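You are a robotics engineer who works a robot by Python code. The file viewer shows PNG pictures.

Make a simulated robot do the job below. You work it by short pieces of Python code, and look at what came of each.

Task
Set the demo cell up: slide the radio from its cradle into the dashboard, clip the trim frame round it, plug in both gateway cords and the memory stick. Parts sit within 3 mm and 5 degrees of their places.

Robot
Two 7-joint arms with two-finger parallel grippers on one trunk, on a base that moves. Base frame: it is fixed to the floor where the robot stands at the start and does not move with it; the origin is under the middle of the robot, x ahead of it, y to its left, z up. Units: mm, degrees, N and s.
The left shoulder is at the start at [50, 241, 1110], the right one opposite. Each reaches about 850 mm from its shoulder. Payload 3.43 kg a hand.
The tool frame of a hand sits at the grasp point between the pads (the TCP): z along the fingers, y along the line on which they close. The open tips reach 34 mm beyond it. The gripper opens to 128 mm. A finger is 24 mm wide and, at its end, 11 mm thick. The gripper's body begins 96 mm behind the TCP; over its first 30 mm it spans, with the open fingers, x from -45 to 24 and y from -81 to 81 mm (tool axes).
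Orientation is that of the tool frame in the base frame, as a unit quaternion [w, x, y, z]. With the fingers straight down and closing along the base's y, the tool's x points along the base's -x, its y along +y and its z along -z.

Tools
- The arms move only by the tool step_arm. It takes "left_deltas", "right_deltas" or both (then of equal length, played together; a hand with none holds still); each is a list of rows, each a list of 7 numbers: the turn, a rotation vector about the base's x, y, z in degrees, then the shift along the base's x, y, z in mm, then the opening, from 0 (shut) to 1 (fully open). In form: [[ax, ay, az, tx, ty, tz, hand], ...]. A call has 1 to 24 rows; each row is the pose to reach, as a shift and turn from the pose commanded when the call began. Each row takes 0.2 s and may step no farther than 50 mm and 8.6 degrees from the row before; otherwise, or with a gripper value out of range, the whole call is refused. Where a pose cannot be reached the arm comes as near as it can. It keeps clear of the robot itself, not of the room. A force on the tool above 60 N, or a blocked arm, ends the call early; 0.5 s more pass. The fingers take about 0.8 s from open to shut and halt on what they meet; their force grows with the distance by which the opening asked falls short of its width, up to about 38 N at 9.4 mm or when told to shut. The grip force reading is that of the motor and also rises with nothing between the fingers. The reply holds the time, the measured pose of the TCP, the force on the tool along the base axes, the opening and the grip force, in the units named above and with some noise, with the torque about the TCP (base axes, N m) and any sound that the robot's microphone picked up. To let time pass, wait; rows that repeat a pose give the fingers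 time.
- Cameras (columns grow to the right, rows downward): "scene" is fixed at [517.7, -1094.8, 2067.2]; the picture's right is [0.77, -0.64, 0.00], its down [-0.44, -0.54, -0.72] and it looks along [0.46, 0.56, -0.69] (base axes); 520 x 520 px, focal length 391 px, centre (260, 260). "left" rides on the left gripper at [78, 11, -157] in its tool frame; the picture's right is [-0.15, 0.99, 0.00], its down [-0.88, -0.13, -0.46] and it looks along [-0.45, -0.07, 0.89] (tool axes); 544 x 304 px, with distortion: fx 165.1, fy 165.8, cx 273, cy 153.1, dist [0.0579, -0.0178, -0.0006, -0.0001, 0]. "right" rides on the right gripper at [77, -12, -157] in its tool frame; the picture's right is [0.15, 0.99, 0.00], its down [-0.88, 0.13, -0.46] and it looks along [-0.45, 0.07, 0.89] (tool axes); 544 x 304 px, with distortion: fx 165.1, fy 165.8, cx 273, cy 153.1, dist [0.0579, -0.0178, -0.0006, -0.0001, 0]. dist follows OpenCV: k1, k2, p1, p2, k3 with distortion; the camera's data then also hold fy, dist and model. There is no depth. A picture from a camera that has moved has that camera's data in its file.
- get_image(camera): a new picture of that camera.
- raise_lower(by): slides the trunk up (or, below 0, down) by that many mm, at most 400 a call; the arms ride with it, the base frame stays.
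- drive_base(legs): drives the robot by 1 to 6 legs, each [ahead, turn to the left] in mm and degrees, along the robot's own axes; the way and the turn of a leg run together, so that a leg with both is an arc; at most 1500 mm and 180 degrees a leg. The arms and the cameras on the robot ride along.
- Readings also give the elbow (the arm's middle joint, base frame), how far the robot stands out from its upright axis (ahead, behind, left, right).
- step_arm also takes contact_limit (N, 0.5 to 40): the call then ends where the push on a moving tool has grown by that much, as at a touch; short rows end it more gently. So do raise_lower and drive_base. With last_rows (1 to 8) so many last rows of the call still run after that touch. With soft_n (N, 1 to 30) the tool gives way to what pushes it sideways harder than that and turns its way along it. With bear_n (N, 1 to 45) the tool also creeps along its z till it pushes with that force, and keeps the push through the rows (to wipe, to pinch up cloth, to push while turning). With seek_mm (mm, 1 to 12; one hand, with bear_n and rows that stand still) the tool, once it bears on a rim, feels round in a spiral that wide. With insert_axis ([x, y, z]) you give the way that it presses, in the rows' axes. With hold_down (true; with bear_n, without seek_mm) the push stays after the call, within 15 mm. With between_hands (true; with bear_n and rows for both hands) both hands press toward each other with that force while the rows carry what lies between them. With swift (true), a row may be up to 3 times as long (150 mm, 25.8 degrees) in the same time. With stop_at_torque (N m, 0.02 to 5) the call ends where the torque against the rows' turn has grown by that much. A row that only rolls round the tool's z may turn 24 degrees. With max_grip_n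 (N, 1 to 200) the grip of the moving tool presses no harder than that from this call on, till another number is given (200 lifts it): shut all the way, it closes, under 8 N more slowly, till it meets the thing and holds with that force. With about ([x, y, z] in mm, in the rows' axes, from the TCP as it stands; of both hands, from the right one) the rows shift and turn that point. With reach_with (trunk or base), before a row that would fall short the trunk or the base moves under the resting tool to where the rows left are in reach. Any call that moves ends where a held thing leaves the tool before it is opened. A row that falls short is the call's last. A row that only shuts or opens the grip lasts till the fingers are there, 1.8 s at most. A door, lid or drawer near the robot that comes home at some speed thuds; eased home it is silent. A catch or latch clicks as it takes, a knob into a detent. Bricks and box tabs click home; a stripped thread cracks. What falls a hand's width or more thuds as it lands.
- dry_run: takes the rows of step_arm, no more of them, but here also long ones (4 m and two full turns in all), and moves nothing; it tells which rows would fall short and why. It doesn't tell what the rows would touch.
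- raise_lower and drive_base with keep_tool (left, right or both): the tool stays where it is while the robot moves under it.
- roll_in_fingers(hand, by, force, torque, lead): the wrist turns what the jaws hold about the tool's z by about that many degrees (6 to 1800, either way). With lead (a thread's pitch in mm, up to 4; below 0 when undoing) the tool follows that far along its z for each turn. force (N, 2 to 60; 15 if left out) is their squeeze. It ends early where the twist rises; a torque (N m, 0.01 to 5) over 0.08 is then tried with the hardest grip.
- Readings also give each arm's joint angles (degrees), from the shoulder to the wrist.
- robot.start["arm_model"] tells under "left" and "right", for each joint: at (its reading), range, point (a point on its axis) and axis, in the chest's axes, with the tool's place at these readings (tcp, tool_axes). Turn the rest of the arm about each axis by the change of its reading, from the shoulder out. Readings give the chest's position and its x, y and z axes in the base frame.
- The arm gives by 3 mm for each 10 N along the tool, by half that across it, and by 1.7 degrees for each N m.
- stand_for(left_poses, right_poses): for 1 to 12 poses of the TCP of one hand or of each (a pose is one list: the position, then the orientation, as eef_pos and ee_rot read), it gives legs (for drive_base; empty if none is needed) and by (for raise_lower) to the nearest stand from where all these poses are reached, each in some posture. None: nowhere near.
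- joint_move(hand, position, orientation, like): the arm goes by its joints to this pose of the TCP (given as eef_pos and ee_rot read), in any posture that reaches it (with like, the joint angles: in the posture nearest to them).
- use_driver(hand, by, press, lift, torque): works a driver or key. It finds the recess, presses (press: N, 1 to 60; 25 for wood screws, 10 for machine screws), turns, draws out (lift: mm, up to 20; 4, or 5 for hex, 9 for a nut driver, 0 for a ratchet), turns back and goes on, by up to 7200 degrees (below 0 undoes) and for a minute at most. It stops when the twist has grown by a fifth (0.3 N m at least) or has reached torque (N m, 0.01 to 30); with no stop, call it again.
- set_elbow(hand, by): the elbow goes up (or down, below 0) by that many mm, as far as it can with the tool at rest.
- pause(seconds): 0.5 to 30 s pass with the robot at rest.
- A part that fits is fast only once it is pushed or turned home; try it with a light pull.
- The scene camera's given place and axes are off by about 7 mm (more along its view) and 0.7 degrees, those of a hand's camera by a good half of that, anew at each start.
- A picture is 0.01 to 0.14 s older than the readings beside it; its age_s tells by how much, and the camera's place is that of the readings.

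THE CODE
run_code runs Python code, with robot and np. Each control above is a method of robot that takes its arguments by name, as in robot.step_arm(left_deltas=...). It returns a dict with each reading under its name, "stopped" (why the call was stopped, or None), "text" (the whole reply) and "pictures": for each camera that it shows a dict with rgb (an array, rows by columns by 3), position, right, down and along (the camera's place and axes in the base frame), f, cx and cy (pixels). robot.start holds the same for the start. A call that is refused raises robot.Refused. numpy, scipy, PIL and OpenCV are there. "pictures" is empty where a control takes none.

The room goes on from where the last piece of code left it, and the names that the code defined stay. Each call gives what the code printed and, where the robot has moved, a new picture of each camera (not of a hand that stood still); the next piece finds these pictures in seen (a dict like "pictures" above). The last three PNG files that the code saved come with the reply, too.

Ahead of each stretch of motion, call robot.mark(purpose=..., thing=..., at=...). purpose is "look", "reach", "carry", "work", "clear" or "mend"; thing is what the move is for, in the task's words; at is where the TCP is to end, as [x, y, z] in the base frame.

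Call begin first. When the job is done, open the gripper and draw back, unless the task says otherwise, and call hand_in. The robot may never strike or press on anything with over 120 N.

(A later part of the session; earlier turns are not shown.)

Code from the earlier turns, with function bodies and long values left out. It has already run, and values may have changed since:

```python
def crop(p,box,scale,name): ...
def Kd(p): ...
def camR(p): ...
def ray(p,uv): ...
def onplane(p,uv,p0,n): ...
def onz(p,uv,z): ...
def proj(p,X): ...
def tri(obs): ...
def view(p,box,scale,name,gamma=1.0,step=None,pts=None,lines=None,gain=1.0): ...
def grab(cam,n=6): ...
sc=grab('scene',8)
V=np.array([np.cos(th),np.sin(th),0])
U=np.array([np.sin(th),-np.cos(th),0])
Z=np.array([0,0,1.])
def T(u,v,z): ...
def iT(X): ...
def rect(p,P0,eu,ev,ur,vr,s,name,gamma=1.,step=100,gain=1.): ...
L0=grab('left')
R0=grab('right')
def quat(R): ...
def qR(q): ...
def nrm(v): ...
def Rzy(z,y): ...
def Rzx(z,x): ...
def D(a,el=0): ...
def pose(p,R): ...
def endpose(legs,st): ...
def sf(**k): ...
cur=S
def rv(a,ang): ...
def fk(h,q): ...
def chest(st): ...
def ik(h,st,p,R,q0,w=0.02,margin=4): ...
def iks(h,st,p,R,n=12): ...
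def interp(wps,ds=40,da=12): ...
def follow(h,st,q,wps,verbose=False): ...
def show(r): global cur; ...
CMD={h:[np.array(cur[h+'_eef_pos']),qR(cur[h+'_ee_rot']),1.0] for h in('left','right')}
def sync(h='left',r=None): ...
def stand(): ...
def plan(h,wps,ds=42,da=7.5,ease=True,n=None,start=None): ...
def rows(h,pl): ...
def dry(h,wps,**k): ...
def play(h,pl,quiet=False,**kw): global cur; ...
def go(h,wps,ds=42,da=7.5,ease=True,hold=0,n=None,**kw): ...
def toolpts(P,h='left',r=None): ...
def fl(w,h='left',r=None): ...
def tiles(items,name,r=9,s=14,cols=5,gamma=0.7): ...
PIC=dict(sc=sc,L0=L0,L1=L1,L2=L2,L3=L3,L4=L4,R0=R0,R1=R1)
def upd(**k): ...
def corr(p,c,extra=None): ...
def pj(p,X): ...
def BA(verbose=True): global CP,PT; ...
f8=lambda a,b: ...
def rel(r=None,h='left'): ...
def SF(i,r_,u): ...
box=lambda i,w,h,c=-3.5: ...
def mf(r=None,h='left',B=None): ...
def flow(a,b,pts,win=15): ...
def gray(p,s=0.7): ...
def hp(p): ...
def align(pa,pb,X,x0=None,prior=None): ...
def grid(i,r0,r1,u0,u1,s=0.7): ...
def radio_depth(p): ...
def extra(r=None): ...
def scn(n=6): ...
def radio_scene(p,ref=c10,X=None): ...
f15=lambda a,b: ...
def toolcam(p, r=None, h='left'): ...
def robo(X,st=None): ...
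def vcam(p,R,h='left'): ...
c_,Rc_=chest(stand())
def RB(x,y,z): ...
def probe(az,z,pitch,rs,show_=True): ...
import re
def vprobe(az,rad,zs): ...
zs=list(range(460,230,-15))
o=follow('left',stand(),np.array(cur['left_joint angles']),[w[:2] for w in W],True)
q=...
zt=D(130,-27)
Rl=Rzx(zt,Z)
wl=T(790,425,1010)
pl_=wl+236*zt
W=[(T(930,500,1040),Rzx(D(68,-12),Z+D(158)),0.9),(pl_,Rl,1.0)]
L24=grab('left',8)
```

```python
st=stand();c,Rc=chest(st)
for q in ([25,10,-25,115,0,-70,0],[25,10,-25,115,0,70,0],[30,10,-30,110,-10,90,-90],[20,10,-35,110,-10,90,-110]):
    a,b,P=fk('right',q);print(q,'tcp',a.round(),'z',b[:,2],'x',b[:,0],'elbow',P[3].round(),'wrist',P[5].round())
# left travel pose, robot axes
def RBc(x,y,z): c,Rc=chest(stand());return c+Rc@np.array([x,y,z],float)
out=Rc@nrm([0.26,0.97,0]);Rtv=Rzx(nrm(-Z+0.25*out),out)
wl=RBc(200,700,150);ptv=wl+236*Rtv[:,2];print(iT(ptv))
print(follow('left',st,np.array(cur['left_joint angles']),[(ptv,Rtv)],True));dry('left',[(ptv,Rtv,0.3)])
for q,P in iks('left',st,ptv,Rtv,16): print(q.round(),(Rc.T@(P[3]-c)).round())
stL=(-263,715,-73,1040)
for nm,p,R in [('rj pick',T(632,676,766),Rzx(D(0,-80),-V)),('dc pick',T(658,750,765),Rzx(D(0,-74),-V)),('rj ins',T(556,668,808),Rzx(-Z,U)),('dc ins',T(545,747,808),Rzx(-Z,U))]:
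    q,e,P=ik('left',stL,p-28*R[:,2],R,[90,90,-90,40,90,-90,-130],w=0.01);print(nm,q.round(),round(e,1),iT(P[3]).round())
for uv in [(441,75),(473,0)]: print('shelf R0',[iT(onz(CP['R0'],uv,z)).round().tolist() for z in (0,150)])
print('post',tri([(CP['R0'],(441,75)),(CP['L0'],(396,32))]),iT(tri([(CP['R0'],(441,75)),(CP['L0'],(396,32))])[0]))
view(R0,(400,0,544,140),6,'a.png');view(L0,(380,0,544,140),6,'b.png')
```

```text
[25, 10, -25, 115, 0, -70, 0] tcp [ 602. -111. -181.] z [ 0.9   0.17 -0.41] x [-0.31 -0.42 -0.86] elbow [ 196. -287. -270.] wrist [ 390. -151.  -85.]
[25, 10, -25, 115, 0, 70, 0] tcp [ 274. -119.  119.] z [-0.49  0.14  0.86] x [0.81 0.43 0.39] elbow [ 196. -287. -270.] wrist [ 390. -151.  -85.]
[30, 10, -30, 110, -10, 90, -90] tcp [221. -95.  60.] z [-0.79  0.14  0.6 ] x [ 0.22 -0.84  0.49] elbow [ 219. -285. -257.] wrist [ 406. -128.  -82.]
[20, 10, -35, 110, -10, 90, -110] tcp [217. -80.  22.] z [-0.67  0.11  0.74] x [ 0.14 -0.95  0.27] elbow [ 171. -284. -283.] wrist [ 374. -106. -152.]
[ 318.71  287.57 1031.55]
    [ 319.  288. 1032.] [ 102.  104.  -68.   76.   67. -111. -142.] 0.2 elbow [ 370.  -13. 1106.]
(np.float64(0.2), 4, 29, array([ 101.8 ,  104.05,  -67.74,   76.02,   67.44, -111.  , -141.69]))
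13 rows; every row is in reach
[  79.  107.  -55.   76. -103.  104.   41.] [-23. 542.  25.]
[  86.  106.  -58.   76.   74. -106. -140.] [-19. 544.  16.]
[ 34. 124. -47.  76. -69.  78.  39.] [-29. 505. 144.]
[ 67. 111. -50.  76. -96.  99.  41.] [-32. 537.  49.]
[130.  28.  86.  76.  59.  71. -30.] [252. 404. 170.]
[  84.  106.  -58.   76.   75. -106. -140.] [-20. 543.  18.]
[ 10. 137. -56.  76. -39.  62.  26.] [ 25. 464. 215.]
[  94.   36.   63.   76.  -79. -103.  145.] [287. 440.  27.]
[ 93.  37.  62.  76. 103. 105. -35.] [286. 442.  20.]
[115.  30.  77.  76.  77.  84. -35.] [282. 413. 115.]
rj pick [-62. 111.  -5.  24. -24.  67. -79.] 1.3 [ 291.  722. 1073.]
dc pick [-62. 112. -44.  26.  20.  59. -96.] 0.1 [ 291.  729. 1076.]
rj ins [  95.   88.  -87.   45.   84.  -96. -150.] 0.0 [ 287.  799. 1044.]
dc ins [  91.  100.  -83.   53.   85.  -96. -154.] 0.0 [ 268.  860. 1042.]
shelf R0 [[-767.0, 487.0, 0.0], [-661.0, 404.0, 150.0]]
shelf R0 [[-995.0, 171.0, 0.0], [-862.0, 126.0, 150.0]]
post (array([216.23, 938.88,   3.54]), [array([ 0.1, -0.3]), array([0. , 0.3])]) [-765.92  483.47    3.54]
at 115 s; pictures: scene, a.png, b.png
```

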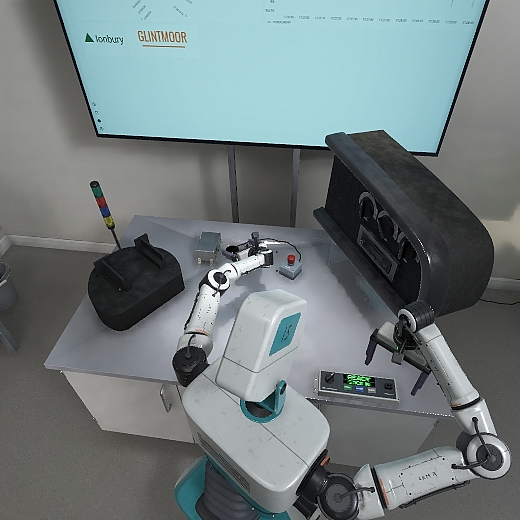

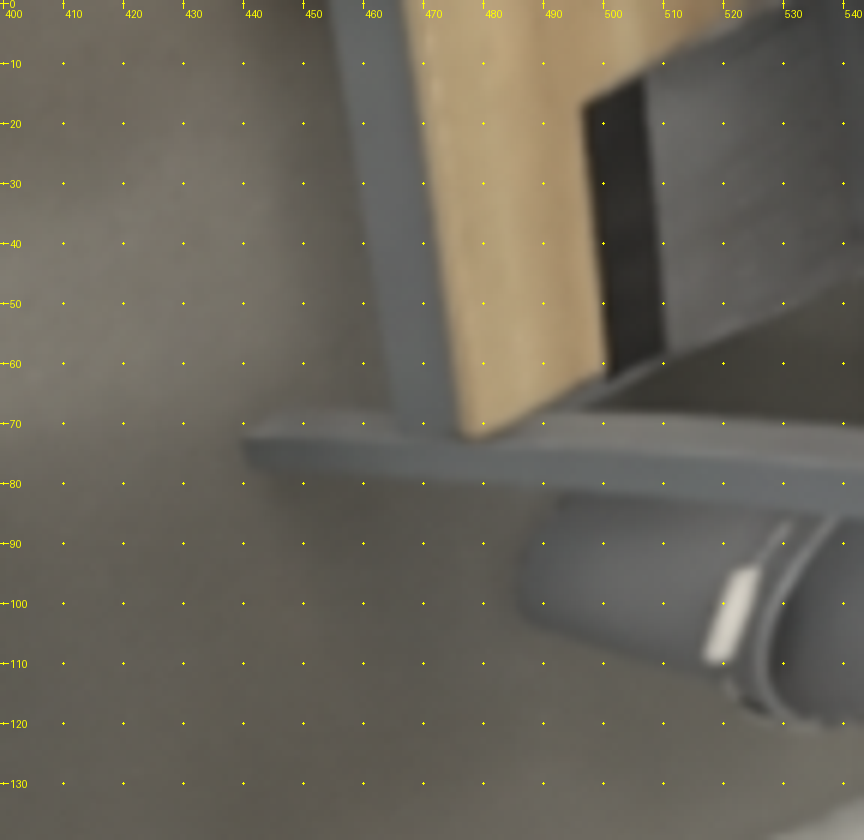

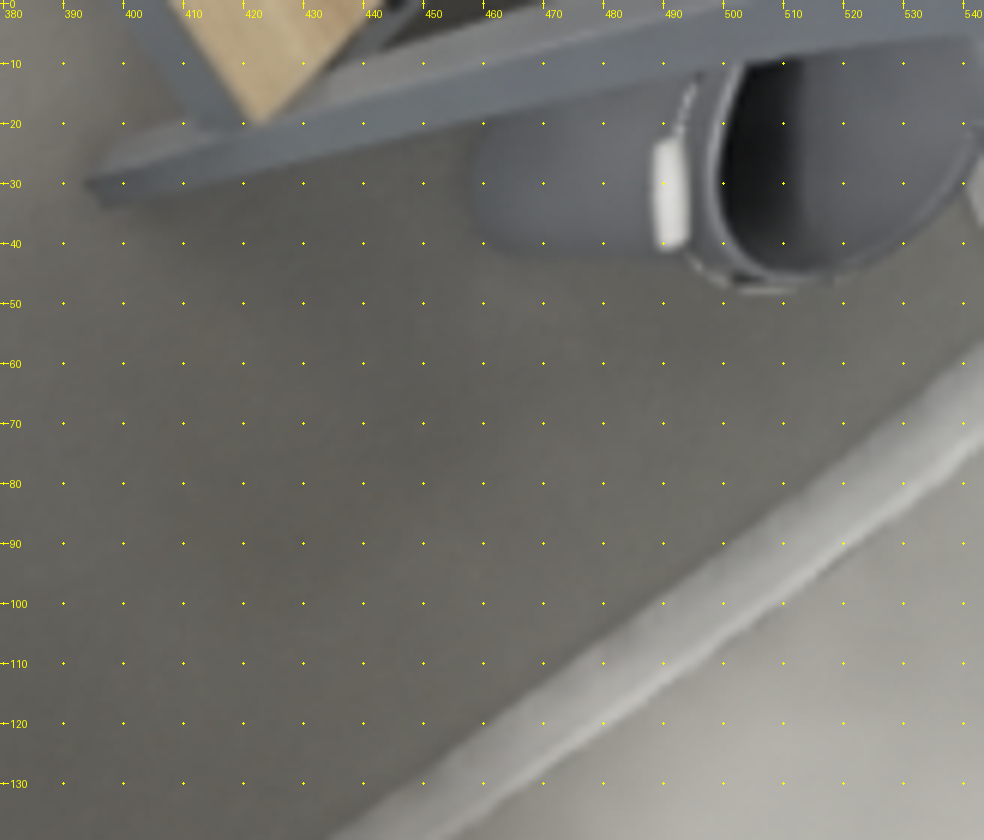

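```python
HB=np.array([[x,y,z] for x in(-45,24) for y in(-85,85) for z in(-96,-126)]+[[x,y,34] for x in(-12,12) for y in(-75,75)]+[[105,y,z] for y in(-20,40) for z in(-145,-195)],float)
def sweep(q):
    a,b,P=fk('right',q);c0=np.array([0,305])
    return round(max(np.linalg.norm(P[3][:2]-c0)+65,np.linalg.norm(P[5][:2]-c0)+50,np.linalg.norm((a+HB@b.T)[:,:2]-c0,axis=1).max()))
qR0=np.array(cur['right_joint angles']);print(qR0,sweep(qR0))
for (x,y,z) in [(340,-60,-380),(340,-40,-420),(360,-60,-450)]:
    R=Rc@Rzx(-Z,[-1,0,0]);
    for q0 in ([50,15,-60,95,-120,110,-110],[35,12,-55,95,-140,105,-120]):
        q,e,P=ik('right',st,RBc(x,y,z),R,q0,w=0.02);print((x,y,z),q.round(),round(e,1),sweep(q),fk('right',q)[2][3].round())
qL=np.array(cur['left_joint angles'])
def jpath(h,q0,q1,n=8):
    c,Rc=chest(stand())
    for s in np.linspace(0,1,n+1):
        a,b,P=fk(h,q0+(q1-q0)*s);H=c+(a+HB@b.T)@Rc.T;print('  ',round(s,2),'tcp',iT(c+Rc@a).round(),'low',H[:,2].min().round(),'elbow',iT(c+Rc@P[3]).round())
out=Rc@nrm([0.3,0.95,0]);Rtv=Rzx(-Z,out)
for zz in (110,):
    wl=RBc(50,241,zz)+530*out;ptv=wl-236*Z
    qt,e,P=ik('left',st,ptv,Rtv,[-10,125,-70,55,-10,75,10],w=0.02);print(qt.round(),e,fk('left',qt)[2][3].round());jpath('left',qL,qt)
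```

```text
[ 112.6   39.2  -75.    98.8  -66.1  115.  -112.6] 845
(340, -60, -380) [  42.   22.  -67.  113. -131.  106. -104.] 0.0 757 [ 253. -339. -214.]
(340, -60, -380) [  35.   19.  -60.  113. -137.  111. -110.] 0.0 736 [ 232. -324. -238.]
(340, -40, -420) [  40.   19.  -71.  106. -135.  101. -105.] 0.0 740 [ 248. -323. -225.]
(340, -40, -420) [  30.   14.  -60.  106. -145.  107. -114.] 0.0 707 [ 212. -301. -258.]
(360, -60, -450) [  39.   21.  -71.  101. -136.   95. -111.] 0.0 750 [ 242. -336. -225.]
(360, -60, -450) [  30.   17.  -59.  101. -146.  101. -119.] 0.0 719 [ 208. -316. -257.]
[-11. 133. -61.  63. -12.  70.   6.] 0.00318919144265265 [ 97. 480. 193.]
   0.0 tcp [655. 586. 903.] low 876.0 elbow [ 650.  176. 1105.]
   0.12 tcp [572. 580. 794.] low 755.0 elbow [ 584.  164. 1059.]
   0.25 tcp [481. 550. 727.] low 677.0 elbow [ 518.  134. 1037.]
   0.38 tcp [392. 506. 707.] low 648.0 elbow [ 459.   97. 1043.]
   0.5 tcp [319. 458. 730.] low 665.0 elbow [ 416.   60. 1075.]
   0.62 tcp [274. 410. 783.] low 716.0 elbow [ 394.   32. 1128.]
   0.75 tcp [263. 365. 851.] low 786.0 elbow [ 397.   18. 1192.]
   0.88 tcp [282. 321. 920.] low 865.0 elbow [ 428.   20. 1254.]
   1.0 tcp [323. 278. 985.] low 950.0 elbow [ 483.   37. 1303.]
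at 115 s; pictures: none, as the robot has not moved
```

```python
def jcheck(h,q0,q1,dz=0,n=20):
    c,Rc=chest(stand());c=c+dz*Z;A_=np.array([c+Rc@fk(h,q0+(q1-q0)*s)[0] for s in np.linspace(0,1,n+1)])
    d=nrm(A_[-1]-A_[0]);dev=np.linalg.norm((A_-A_[0])-np.outer((A_-A_[0])@d,d),axis=1).max()
    return 'sink %.0f dev %.0f'%(min(A_[0,2],A_[-1,2])-A_[:,2].min(),dev)
for zz,dd in ((130,540),(200,530),(200,560)):
  for tilt in (0.0,0.35):
    Rtv=Rzx(-Z+tilt*out,out);wl=RBc(50,241,zz)+dd*out;ptv=wl+236*Rtv[:,2]
    for q0 in ([30,120,-50,55,-60,80,20],[60,110,-40,55,-90,95,20],[110,80,-90,45,-100,100,20],[150,75,-130,45,-80,100,20],[160,65,-140,45,-60,100,20]):
        qt,e,P=ik('left',st,ptv,Rtv,q0,w=0.02);print(zz,dd,tilt,qt.round(),round(e,1),fk('left',qt)[2][3].round(),jcheck('left',qL,qt))
```

```text
130 540 0.0 [ 19. 117. -41.  57. -59.  89.  25.] 0.0 [ 22. 524. 126.] sink 80 dev 136
130 540 0.0 [ 53. 103. -39.  57. -91. 106.  30.] 0.0 [ 14. 546.  46.] sink 1 dev 67
130 540 0.0 [  70.   99.  -47.   57. -100.  111.   29.] 0.1 [ 20. 549.  26.] sink 0 dev 112
130 540 0.0 [ 164.   83. -143.   35. -103.  111.   19.] 28.8 [ 79. 547.  43.] sink 0 dev 329
130 540 0.0 [ 164.   83. -143.   35. -103.  111.   19.] 28.8 [ 79. 547.  43.] sink 0 dev 329
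130 540 0.35 [ 19. 117. -41.  57. -67.  71.  27.] 0.0 [ 22. 523. 127.] sink 74 dev 141
130 540 0.35 [  54.  103.  -40.   57. -101.   90.   29.] 0.0 [ 14. 546.  46.] sink 0 dev 87
130 540 0.35 [ 115.   96.  -79.   57. -122.  100.   24.] 0.0 [ 36. 551.  -2.] sink 0 dev 240
130 540 0.35 [ 153.   96. -109.   57. -131.  104.   22.] 0.0 [ 49. 551. -17.] sink 0 dev 323
130 540 0.35 [ 159.   97. -114.   57. -132.  104.   21.] 0.0 [ 51. 551. -20.] sink 0 dev 335
200 530 0.0 [ 13. 123. -35.  52. -54.  96.  22.] 0.0 [ 31. 508. 158.] sink 83 dev 167
200 530 0.0 [ 27. 110. -17.  52. -82. 109.  28.] 0.0 [ 22. 534.  98.] sink 26 dev 72
200 530 0.0 [ 144.   66. -143.    6.  -86.  111.    3.] 40.0 [143. 520. 101.] sink 0 dev 311
200 530 0.0 [ 144.   66. -143.    6.  -86.  111.    3.] 40.0 [143. 520. 101.] sink 0 dev 311
200 530 0.0 [ 144.   66. -143.    6.  -86.  111.    3.] 40.0 [143. 520. 101.] sink 0 dev 311
200 530 0.35 [ 13. 123. -35.  52. -61.  78.  23.] 0.0 [ 31. 508. 158.] sink 78 dev 174
200 530 0.35 [ 27. 110. -17.  52. -91.  92.  26.] 0.0 [ 22. 535.  98.] sink 22 dev 90
200 530 0.35 [ 128.   89.  -76.   52. -135.  111.   18.] 0.0 [ 68. 551.  21.] sink 0 dev 312
200 530 0.35 [ 166.   88. -116.   52. -133.  110.   19.] 0.0 [ 65. 551.  24.] sink 0 dev 366
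200 530 0.35 [ 166.   88. -116.   52. -133.  110.   19.] 0.0 [ 65. 551.  24.] sink 0 dev 366
200 560 0.0 [ -4. 119. -27.  35. -49.  98.  14.] 0.0 [ 78. 516. 143.] sink 112 dev 220
200 560 0.0 [  1. 113. -10.  35. -69. 104.  17.] 0.1 [ 68. 527. 120.] sink 78 dev 171
200 560 0.0 [ 145.   66. -143.    6.  -87.  111.    3.] 11.7 [142. 520. 102.] sink 0 dev 313
200 560 0.0 [ 145.   66. -143.    6.  -87.  111.    3.] 11.7 [142. 520. 102.] sink 0 dev 313
200 560 0.0 [ 145.   66. -143.    6.  -87.  111.    3.] 11.7 [142. 520. 102.] sink 0 dev 313
200 560 0.35 [ -4. 119. -27.  35. -53.  80.  14.] 0.0 [ 77. 516. 143.] sink 107 dev 220
200 560 0.35 [  1. 113. -10.  35. -75.  86.  17.] 0.1 [ 68. 527. 120.] sink 73 dev 175
200 560 0.35 [ 137.   81.  -86.   35. -137.  103.   12.] 0.0 [ 96. 544.  52.] sink 0 dev 345
200 560 0.35 [ 166.   79. -132.   34. -119.   99.   15.] 0.0 [ 81. 543.  68.] sink 0 dev 368
200 560 0.35 [ 166.   79. -132.   34. -119.   99.   15.] 0.0 [ 81. 543.  68.] sink 0 dev 368
at 115 s; pictures: none, as the robot has not moved
```

```python
robot.mark(purpose='reach',thing='gateway cords',at=[float(x) for x in T(650,750,792)])
r=show(robot.raise_lower(by=116))
st=stand();c,Rc=chest(st);out=Rc@nrm([0.3,0.95,0])
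Rtv=Rzx(-Z+0.3*out,out);wl=RBc(50,241,250)+500*out;ptv=wl+236*Rtv[:,2]
qt,e,P=ik('left',st,ptv,Rtv,[27,115,-17,52,-91,95,26],w=0.02);chk=jcheck('left',np.array(cur['left_joint angles']),qt);print(qt.round(),e,fk('left',qt)[2][3].round(),chk)
if float(chk.split()[1])<45:
    r=show(robot.joint_move(hand='left',position=[float(x) for x in ptv],orientation=quat(Rtv),like=[float(x) for x in qt]));sync()
    if not r['stopped'] and r['left_joint angles'][5]>0:
        legs=[[0,-36],[-330,-26],[-450,0]]
        e=endpose(legs,cur['robot x, y, heading']);print(iT([e[0],e[1],0]),e[2]+47)
        r=show(robot.drive_base(legs=legs));sync();sync('right')
```

```text
t=117.4 stopped=None
 left uvz=[ 657.6  587.4 1018.6] z=[-0.572  0.685 -0.452] y=[ 0.768  0.641 -0.002] F=[-0.6 -0.  -0.8] Tq=[0.   0.   0.02] w=126.0 gf=0.1 q=[  91.   38. -121.   42.   46.  -67.  -79.] elbow=[ 647.  176. 1217.]
 chest [ 828.9 -308.6 1224.4] head 56.4 out [732.0, 280.0, 695.0, 490.0]
[ 27. 115. -15.  55. -87. 100.  29.] 0.0007559083037158136 [  9. 523. 124.] sink 21 dev 95
t=121.6 stopped=None
 left uvz=[ 298.3  308.8 1248.6] z=[-0.181  0.225 -0.957] y=[ 0.781  0.625 -0.001] F=[-0.1 -0.   0.3] Tq=[-0.04 -0.01 -0.03] w=126.0 gf=0.0 q=[ 27. 116. -17.  56. -86.  98.  29.] elbow=[ 398.  -16. 1352.]
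 chest [ 830.1 -308.8 1226. ] head 56.4 out [446.0, 280.0, 825.0, 490.0]
[  56.81 -304.72    0.  ] -5.600000000000001
t=127.7 stopped=None
 left uvz=[ 349.3  451.4 1248.6] z=[ 0.119  0.265 -0.957] y=[ 0.912 -0.409  0.   ] F=[-0.4  0.5 -0.5] Tq=[-0.02 -0.06 -0.01] w=126.0 gf=0.0 q=[ 27. 116. -17.  56. -85.  98.  28.] elbow=[ 111.  215. 1354.]
 chest [  44.8 -301.5 1226.2] head -6.3 out [444.0, 280.0, 825.0, 490.0]
at 128 s; pictures: scene, right, left
```

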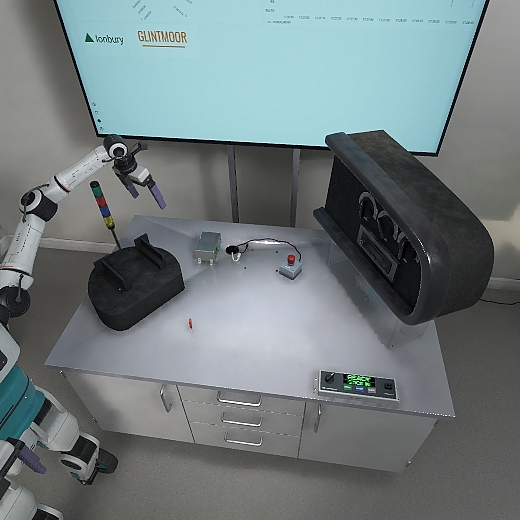

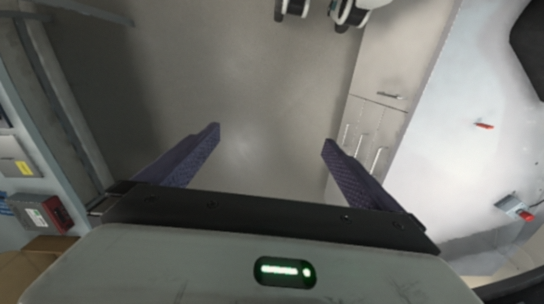

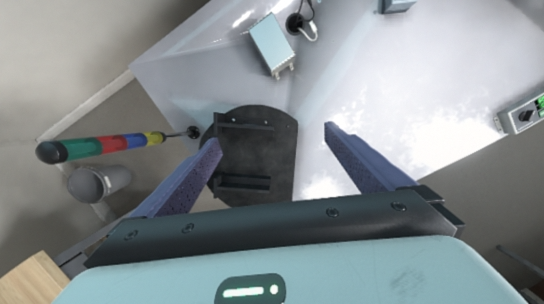

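```python
L25=grab('left');R25=grab('right');PIC['L25']=L25;PIC['R25']=R25;r25=cur
cl,cr=corr(L25,'L'),corr(R25,'R')
rect(cl,T(0,0,0),U,V,(-1800,1500),(-1800,1500),0.3,'a.png',step=250,gamma=0.8)
rect(cr,T(0,0,0),U,V,(-1800,1500),(-2500,800),0.3,'b.png',step=250,gamma=0.8)
print('leg',iT(onz(cr,(133,25),0)),'tower base',iT(onz(cl,(193,132),762)),'table BL',iT(onz(cl,(128,68),760)))
print(iT(tri([(cl,(49,152)),(CP['L4'],(339.7,91)),(CP['sc'],(94.1,183.3))])[0]))
print('shelf corner',iT(onplane(cl,(42,250),T(0,485,0),V)))
```

```text
leg [  156.59 -1452.08     0.  ] tower base [ 64.17 619.06 762.  ] table BL [  3.53 928.1  760.  ]
[  54.8   614.39 1174.54]
shelf corner [ 195.18  485.   1319.84]
at 128 s; pictures: a.png, b.png
```

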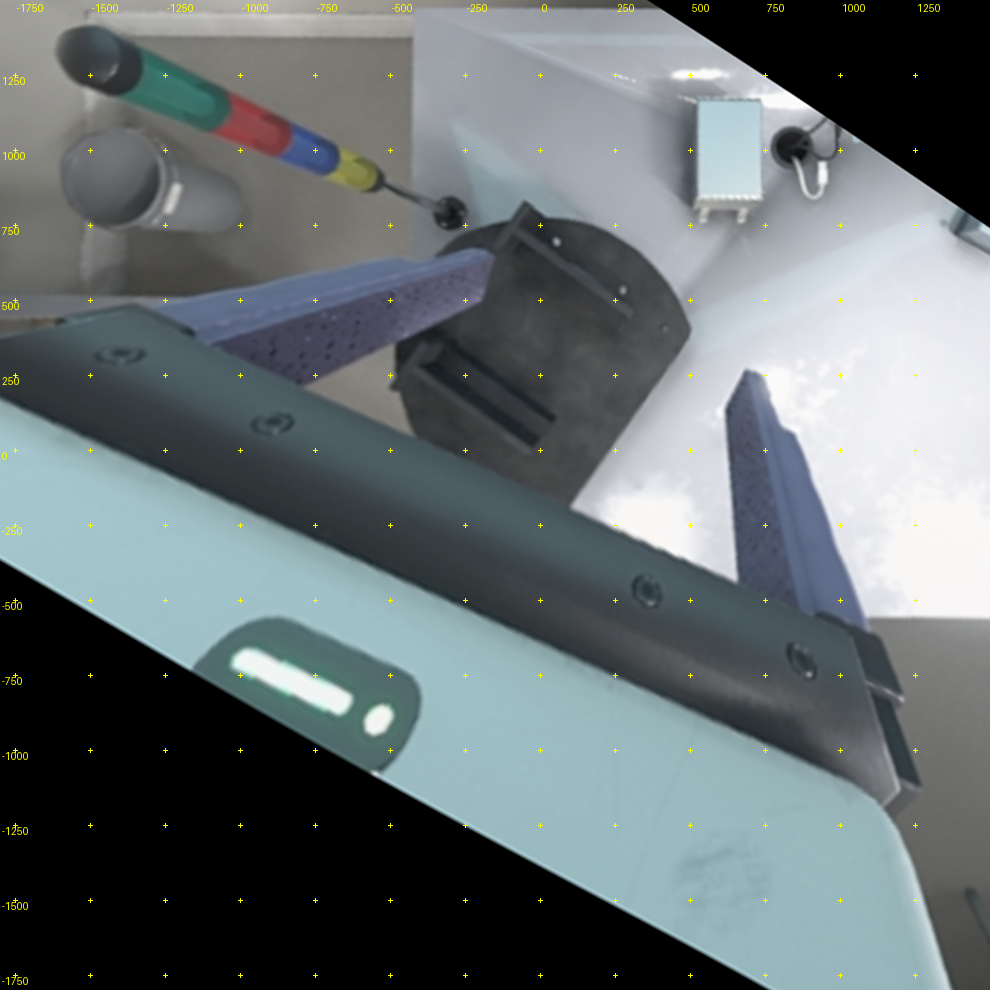

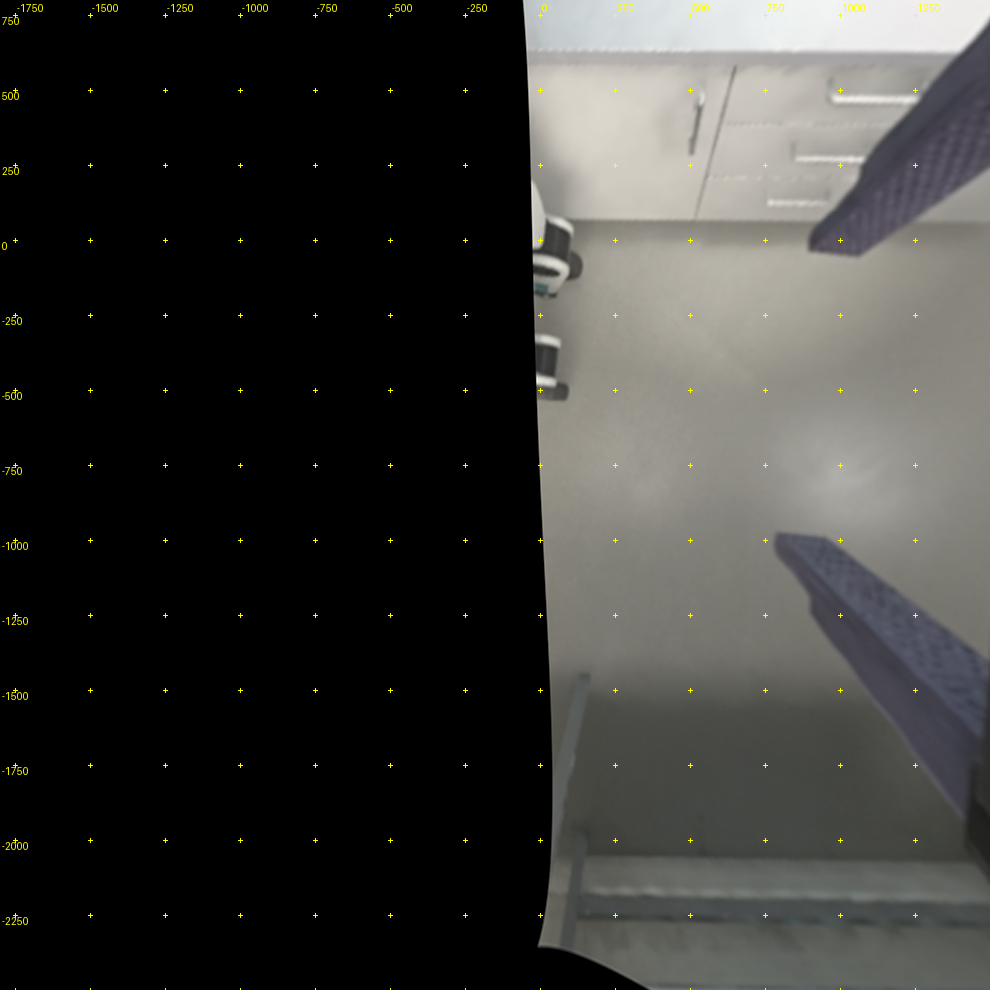

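```python
st=stand();c,Rc=chest(st);Rr_=Rc@Rzx(-Z,[-1,0,0]);pr=RBc(340,-40,-420)
q,e,P=ik('right',st,pr,Rr_,[30,13,-58,106,-146,107,-114],w=0.02);print(q.round(),e,sweep(q),jcheck('right',np.array(cur['right_joint angles']),q))
HANDS=['left','right']
r=show(robot.joint_move(hand='right',position=[float(x) for x in pr],orientation=quat(Rr_),like=[float(x) for x in q]));sync('right')
sw=sweep(np.array(r['right_joint angles']));print(sw)
if not r['stopped'] and sw<730:
    legs=[[-60,0],[-470,-84.2],[-380,0]]
    e=endpose(legs,cur['robot x, y, heading']);print(iT([e[0],e[1],0]),e[2]+47)
    r=show(robot.drive_base(legs=legs));sync();sync('right')
```

```text
[  30.   14.  -59.  106. -146.  108. -115.] 0.00014225122941093475 705 sink 0 dev 73
t=130.6 stopped=None
 left uvz=[ 351.3  452.4 1249. ] z=[ 0.118  0.264 -0.957] y=[ 0.913 -0.407  0.   ] F=[-0.3  0.4 -0.6] Tq=[-0.01  0.01 -0.01] w=126.0 gf=0.1 q=[ 27. 116. -17.  56. -85.  98.  29.] elbow=[ 109.  216. 1353.]
 right uvz=[ 378.7 -378.5  805.1] z=[-0.002 -0.001 -1.   ] y=[ 0.106  0.994 -0.001] F=[ 0.5 -0.8 -0.5] Tq=[-0.    0.01  0.01] w=128.0 gf=0.0 q=[  40.   19.  -70.  107. -136.  101. -106.] elbow=[ 256. -649. 1001.]
 chest [  47.4 -300.8 1226.7] head -6.3 out [383.0, 280.0, 825.0, 384.0]
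739
at 131 s; pictures: scene, right
```

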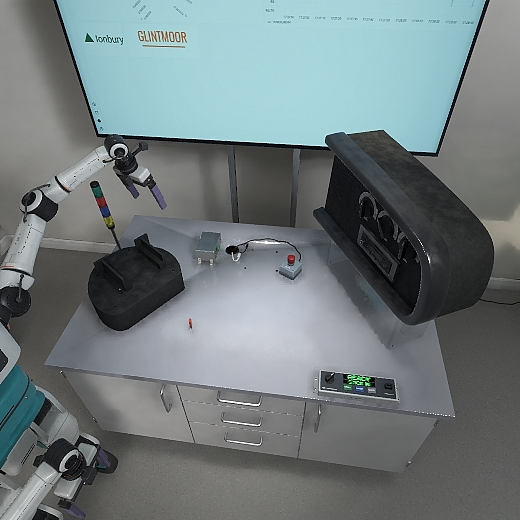

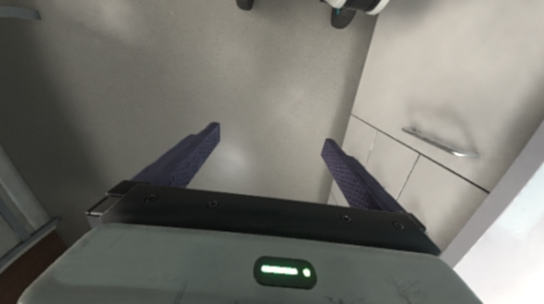

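```python
legs=[[-65,0],[-470,-84.2],[-380,0]]
e=endpose(legs,cur['robot x, y, heading']);print(iT([e[0],e[1],0]),e[2]+47)
r=show(robot.drive_base(legs=legs));sync();sync('right')
L26=grab('left');R26=grab('right');PIC['L26']=L26;PIC['R26']=R26;r26=cur
rect(corr(R26,'R'),T(0,0,0),U,V,(-1000,400),(-800,500),0.8,'a.png',step=100,gamma=0.8)
```

```text
[-300.7   403.16    0.  ] -90.5
t=137.3 stopped=None
 left uvz=[ 485.5  169.8 1248.5] z=[ 0.274 -0.092 -0.957] y=[-0.317 -0.948 -0.   ] F=[ 0.7 -1.2 -0.3] Tq=[ 0.02 -0.01  0.  ] w=126.0 gf=0.1 q=[ 27. 116. -17.  56. -85.  98.  28.] elbow=[ 228.  388. 1355.]
 right uvz=[-339.2   63.7  805.4] z=[-0.001 -0.002 -1.   ] y=[ 1.    -0.017 -0.001] F=[0.3 0.7 0.1] Tq=[0.03 0.02 0.  ] w=128.0 gf=0.1 q=[  40.   19.  -70.  107. -136.  101. -105.] elbow=[-621.  160. 1000.]
 chest [-294.3  400.7 1225.8] head -90.6 out [383.0, 280.0, 825.0, 384.0]
 >> cut short: leg 2
at 137 s; pictures: scene, right, left, a.png
```

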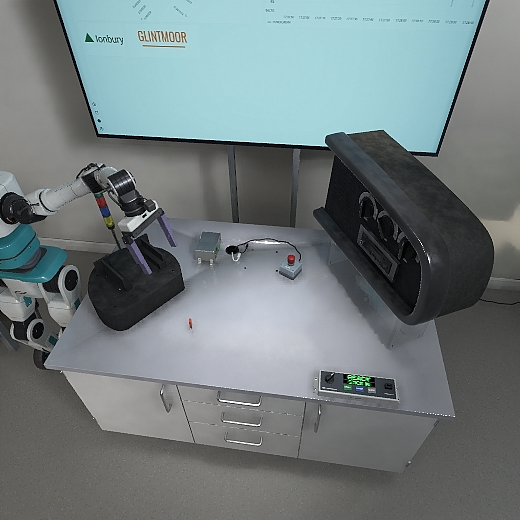

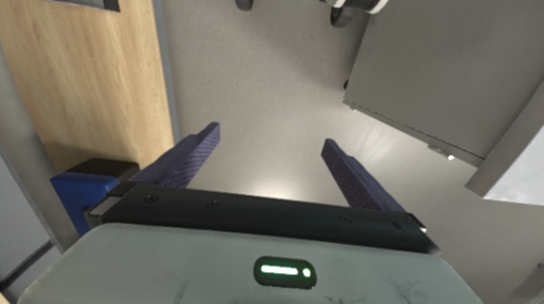

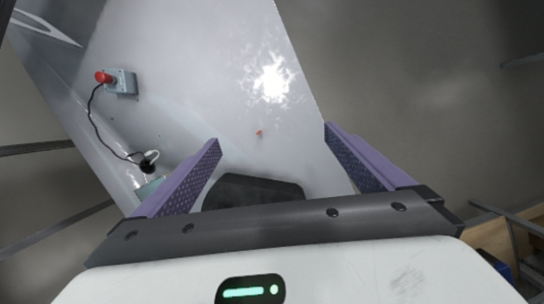

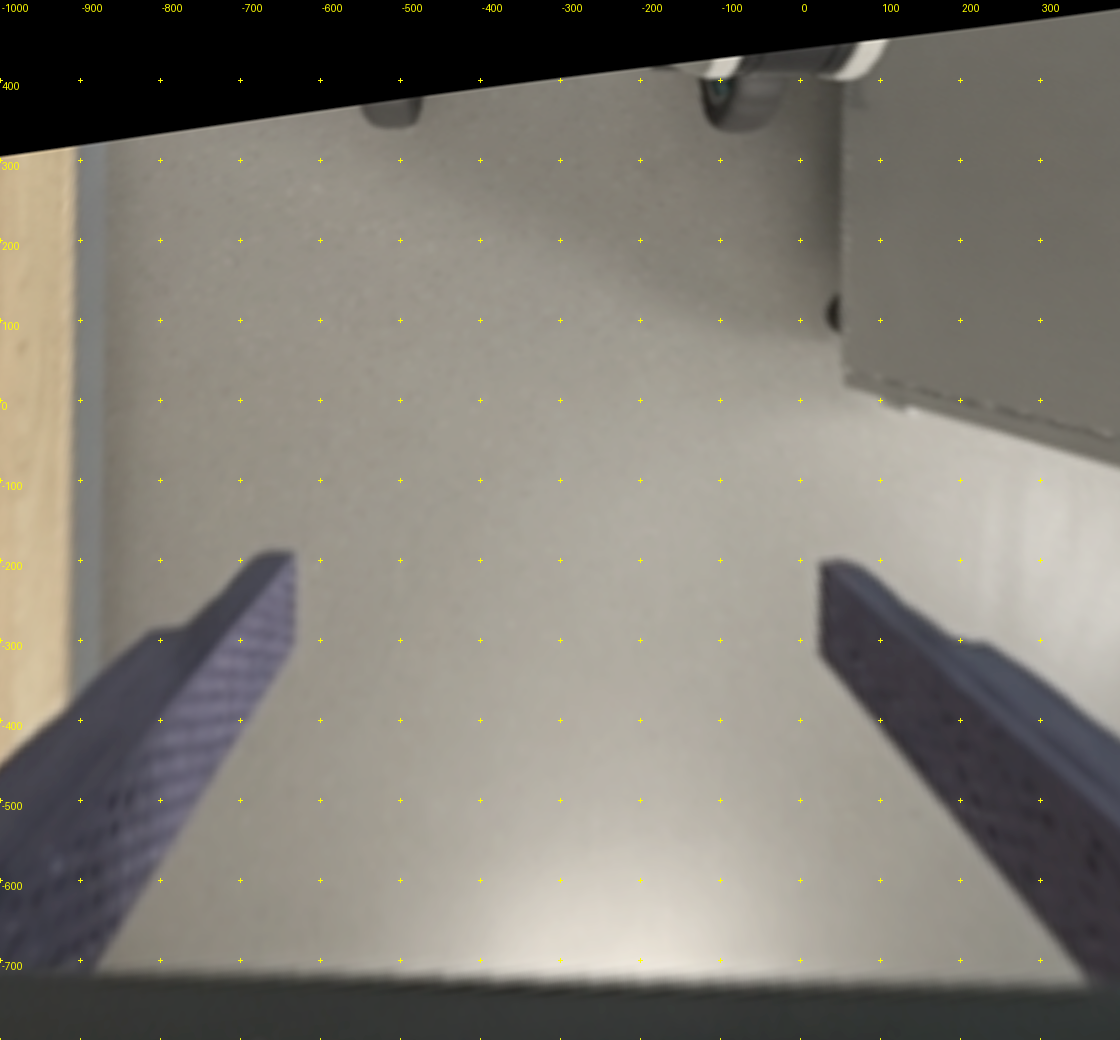

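```python
print(cur['text'].split('chest axes')[1])
cr=corr(R26,'R')
tiles([('R26',R26,(343.5,102)),('sc',sc,(101,429)),('R0',R0,(308,90.3)),('L0',L0,(264,92)),('R26 FL',R26,(482,198)),('R26 FLlow',R26,(466,186)),('R26 hinge',R26,(450,156.5)),('sc hinge',sc,(61,371)),('R26 edge',R26,(367,28)),('L0 edge',L0,(320,138))],'a.png')
X,e=tri([(cr,(343.5,102)),(CP['sc'],(101,429)),(CP['R0'],(308,90.3))]);print(iT(X),e)
X,e=tri([(cr,(450,156.5)),(CP['sc'],(61,371))]);print(iT(X),e)
print(iT(onz(cr,(482,198),760)),iT(onz(cr,(543,115),760)))
for z in (60,80,100,120): print(z,iT(onz(cr,(367,28),z)).round(),iT(onz(CP['L0'],(320,138),z)).round(),iT(onz(cr,(343.5,102),z)).round(),iT(onz(CP['sc'],(101,429),z)).round())
view(R26,(330,70,500,210),7,'b.png')
```

```text
: [[-0.7403, -0.6723, -0.0006], [0.6723, -0.7403, 0.0], [-0.0004, -0.0004, 1.0]]
cut short: leg 2
[ 16.46  33.32 109.8 ] [array([-0. ,  0.2]), array([0.3, 0.1]), array([ 0.2, -0. ])]
[ 17.42  29.64 667.25] [array([ 0.5, -0.3]), array([-0.2,  0.2])]
[ -6.16   3.26 760.  ] [-16.76 132.2  760.  ]
60 [ 33. 335.  60.] [ 19. 605.  60.] [37. 28. 60.] [-8. 51. 60.]
80 [ 25. 331.  80.] [ 17. 595.  80.] [29. 31. 80.] [ 1. 44. 80.]
100 [ 17. 327. 100.] [ 14. 585. 100.] [ 20.  33. 100.] [ 10.  37. 100.]
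120 [  8. 323. 120.] [ 11. 576. 120.] [ 12.  36. 120.] [ 20.  30. 120.]
at 137 s; pictures: a.png, b.png
```

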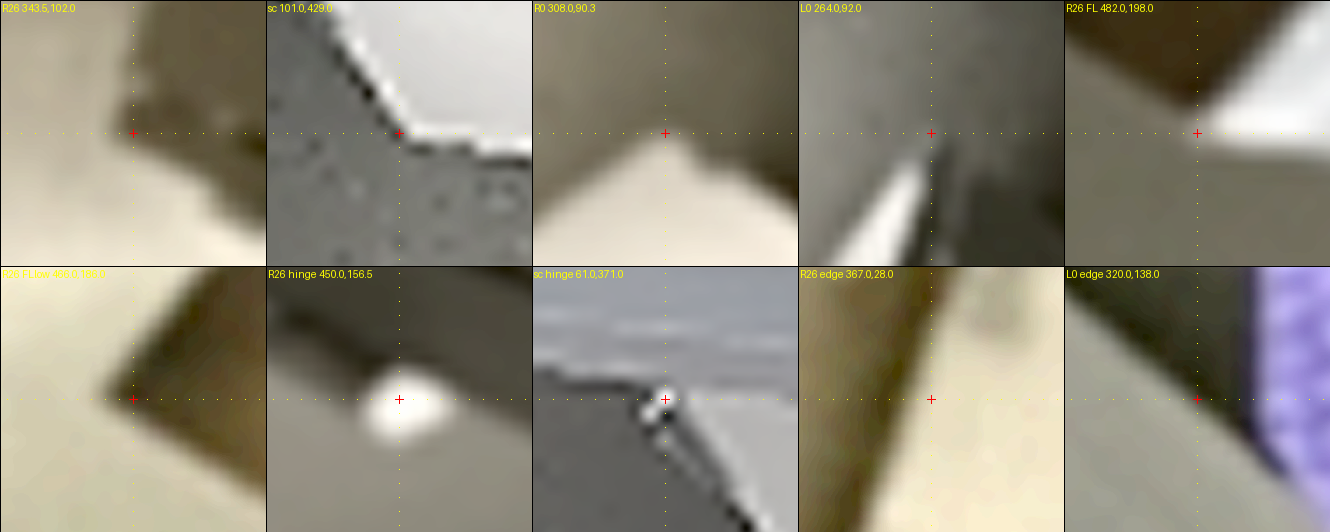

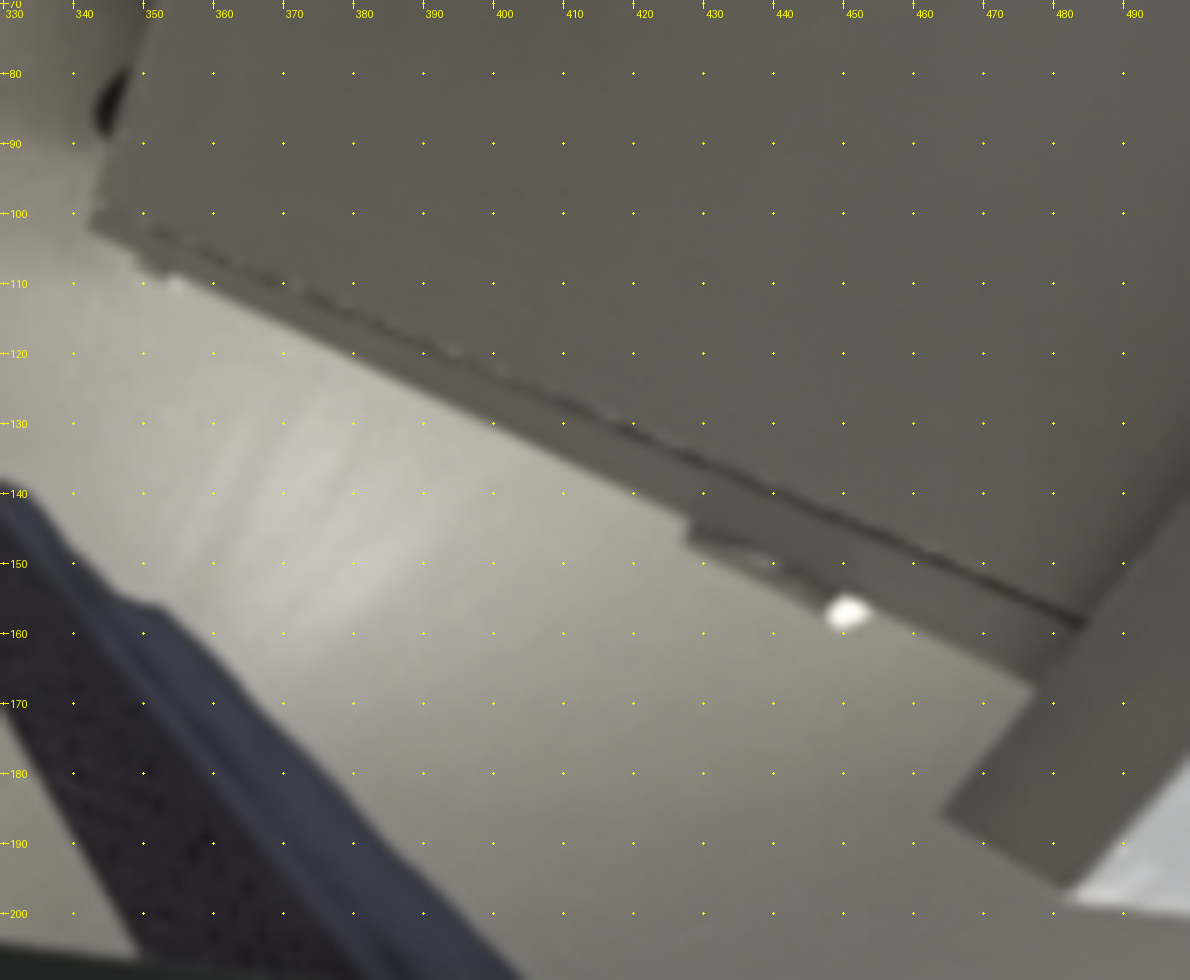

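```python
s26=scn();c,Rc=chest(stand());P=fk('left',cur['left_joint angles'])[2]@Rc.T+c;print(iT(P[1]),iT(np.r_[cur['robot x, y, heading'][:2],0]))
sh=iT(P[1]);tw=T(sh[0]+90,sh[1],1175)
ring=[tw+17*D(a) for a in range(0,361,30)]
view(s26,(0,150,130,250),9,'a.png',pts=P[1:4],lines=[ring,[tw,tw-100*Z]],gamma=0.7)
```

```text
[ -53.65  348.14 1225.8 ] [-296.85  400.15    0.  ]
at 137 s; pictures: a.png
```

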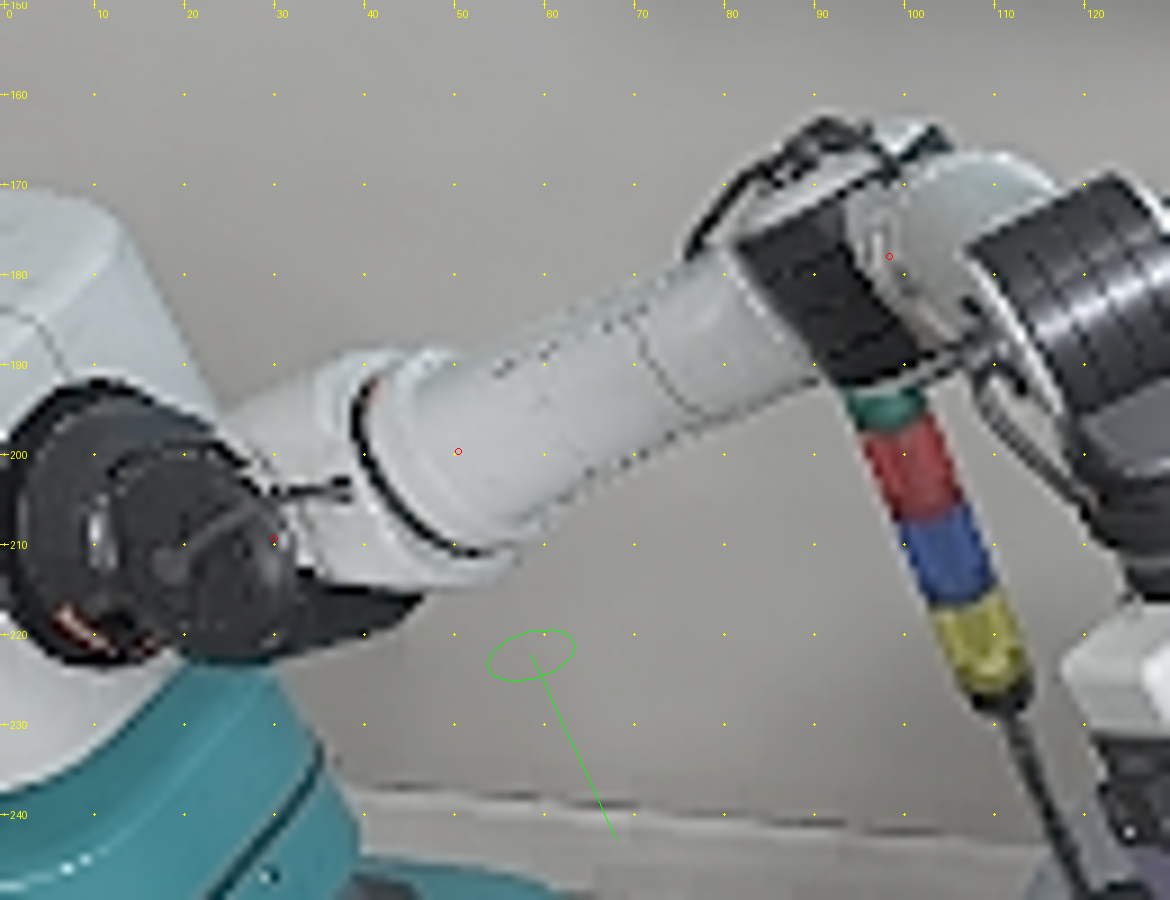

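```python
legs=[[0,-4.3],[-322,0],[0,19.5]]
r=show(robot.drive_base(legs=legs));sync();sync('right');print(iT(np.r_[cur['robot x, y, heading'][:2],0]))
L27=grab('left');R27=grab('right');PIC['L27']=L27;r27=cur
rect(corr(R27,'R'),T(0,0,105),U,V,(-200,200),(200,800),1.5,'a.png',step=20,gamma=0.8)
```

```text
t=141.3 stopped=None
 left uvz=[ 548.4  710.3 1247.8] z=[ 0.288 -0.016 -0.957] y=[-0.056 -0.998  0.   ] F=[ 0.6 -1.  -0.7] Tq=[ 0.   -0.01  0.01] w=126.0 gf=0.1 q=[ 27. 116. -17.  56. -85.  98.  29.] elbow=[ 241.  850. 1352.]
 right uvz=[-220.3  390.2  805.9] z=[-0.002  0.    -1.   ] y=[ 0.97   0.244 -0.002] F=[ 0.4 -0.1 -0.1] Tq=[ 0.01  0.02 -0.02] w=128.0 gf=0.0 q=[  40.   19.  -70.  107. -136.  101. -105.] elbow=[-518.  408. 1004.]
 chest [-264.1  727.5 1225.7] head -75.7 out [383.0, 280.0, 825.0, 384.0]
[-263.66  728.4     0.  ]
at 141 s; pictures: scene, right, left, a.png
```

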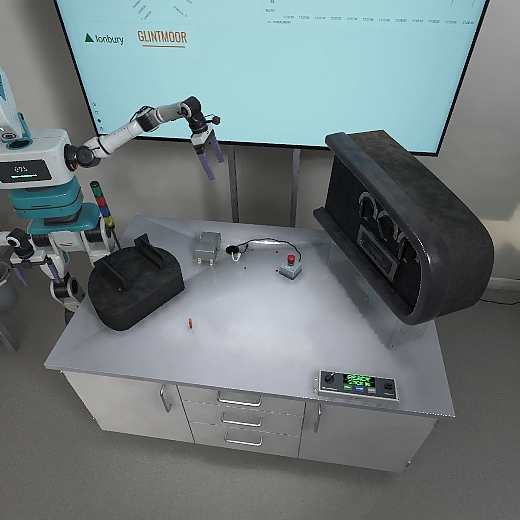

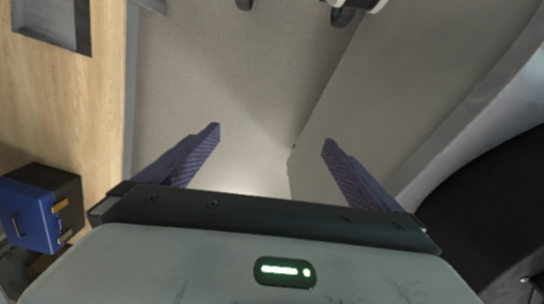

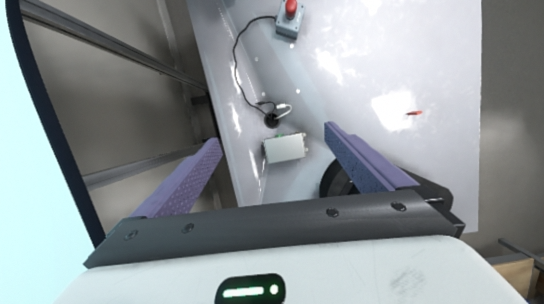

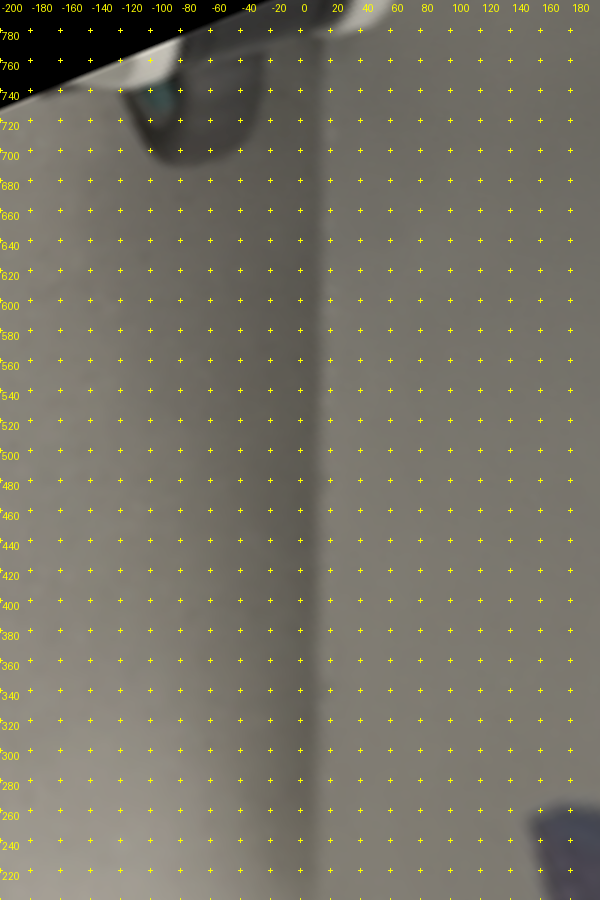

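```python
HANDS=['left']
r=show(robot.raise_lower(by=-188));sync();sync('right')
R_=Rzx(D(0,-79),U)
W=[(T(622,712,845),R_,0.85)]
dry('left',W)
if not r['stopped']:
    r=go('left',W,ds=35,hold=1)
    L28=grab('left',8);PIC['L28']=L28;r28=cur
    view(L28,(210,80,350,210),8,'a.png')
    rect(corr(L28,'L'),T(528,0,0),V,Z,(605,785),(750,840),6.5,'b.png',step=10)
    rect(corr(L28,'L'),T(0,0,766),U,V,(540,700),(620,800),5.5,'c.png',step=10)
```

```text
t=144.2 stopped=None
 left uvz=[ 547.4  709.5 1061.3] z=[ 0.288 -0.016 -0.957] y=[-0.056 -0.998  0.   ] F=[ 0.  -0.1 -0.1] Tq=[-0.03 -0.03 -0.01] w=126.0 gf=0.1 q=[ 27. 116. -17.  56. -85.  98.  29.] elbow=[ 241.  852. 1166.]
 chest [-265.1  727.9 1038.7] head -75.7 out [384.0, 280.0, 824.0, 384.0]
7 rows; every row is in reach
t=146.4 stopped=None
 left uvz=[622.  711.8 844. ] z=[ 0.194 -0.003 -0.981] y=[-0.005 -1.     0.002] F=[ 0.2 -0.7  0.6] Tq=[ 0.04 -0.03  0.  ] w=109.8 gf=0.2 q=[  35.   84.   -6.   33. -121.   91.   17.] elbow=[ 286.  781. 1025.]
 chest [-265.1  726.6 1041.3] head -75.7 out [383.0, 280.0, 916.0, 384.0]
 >> left joints allow a turn about the tool's z of: [190.0, -160.0]
at 146 s; pictures: scene, right, left, a.png, b.png, c.png
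```

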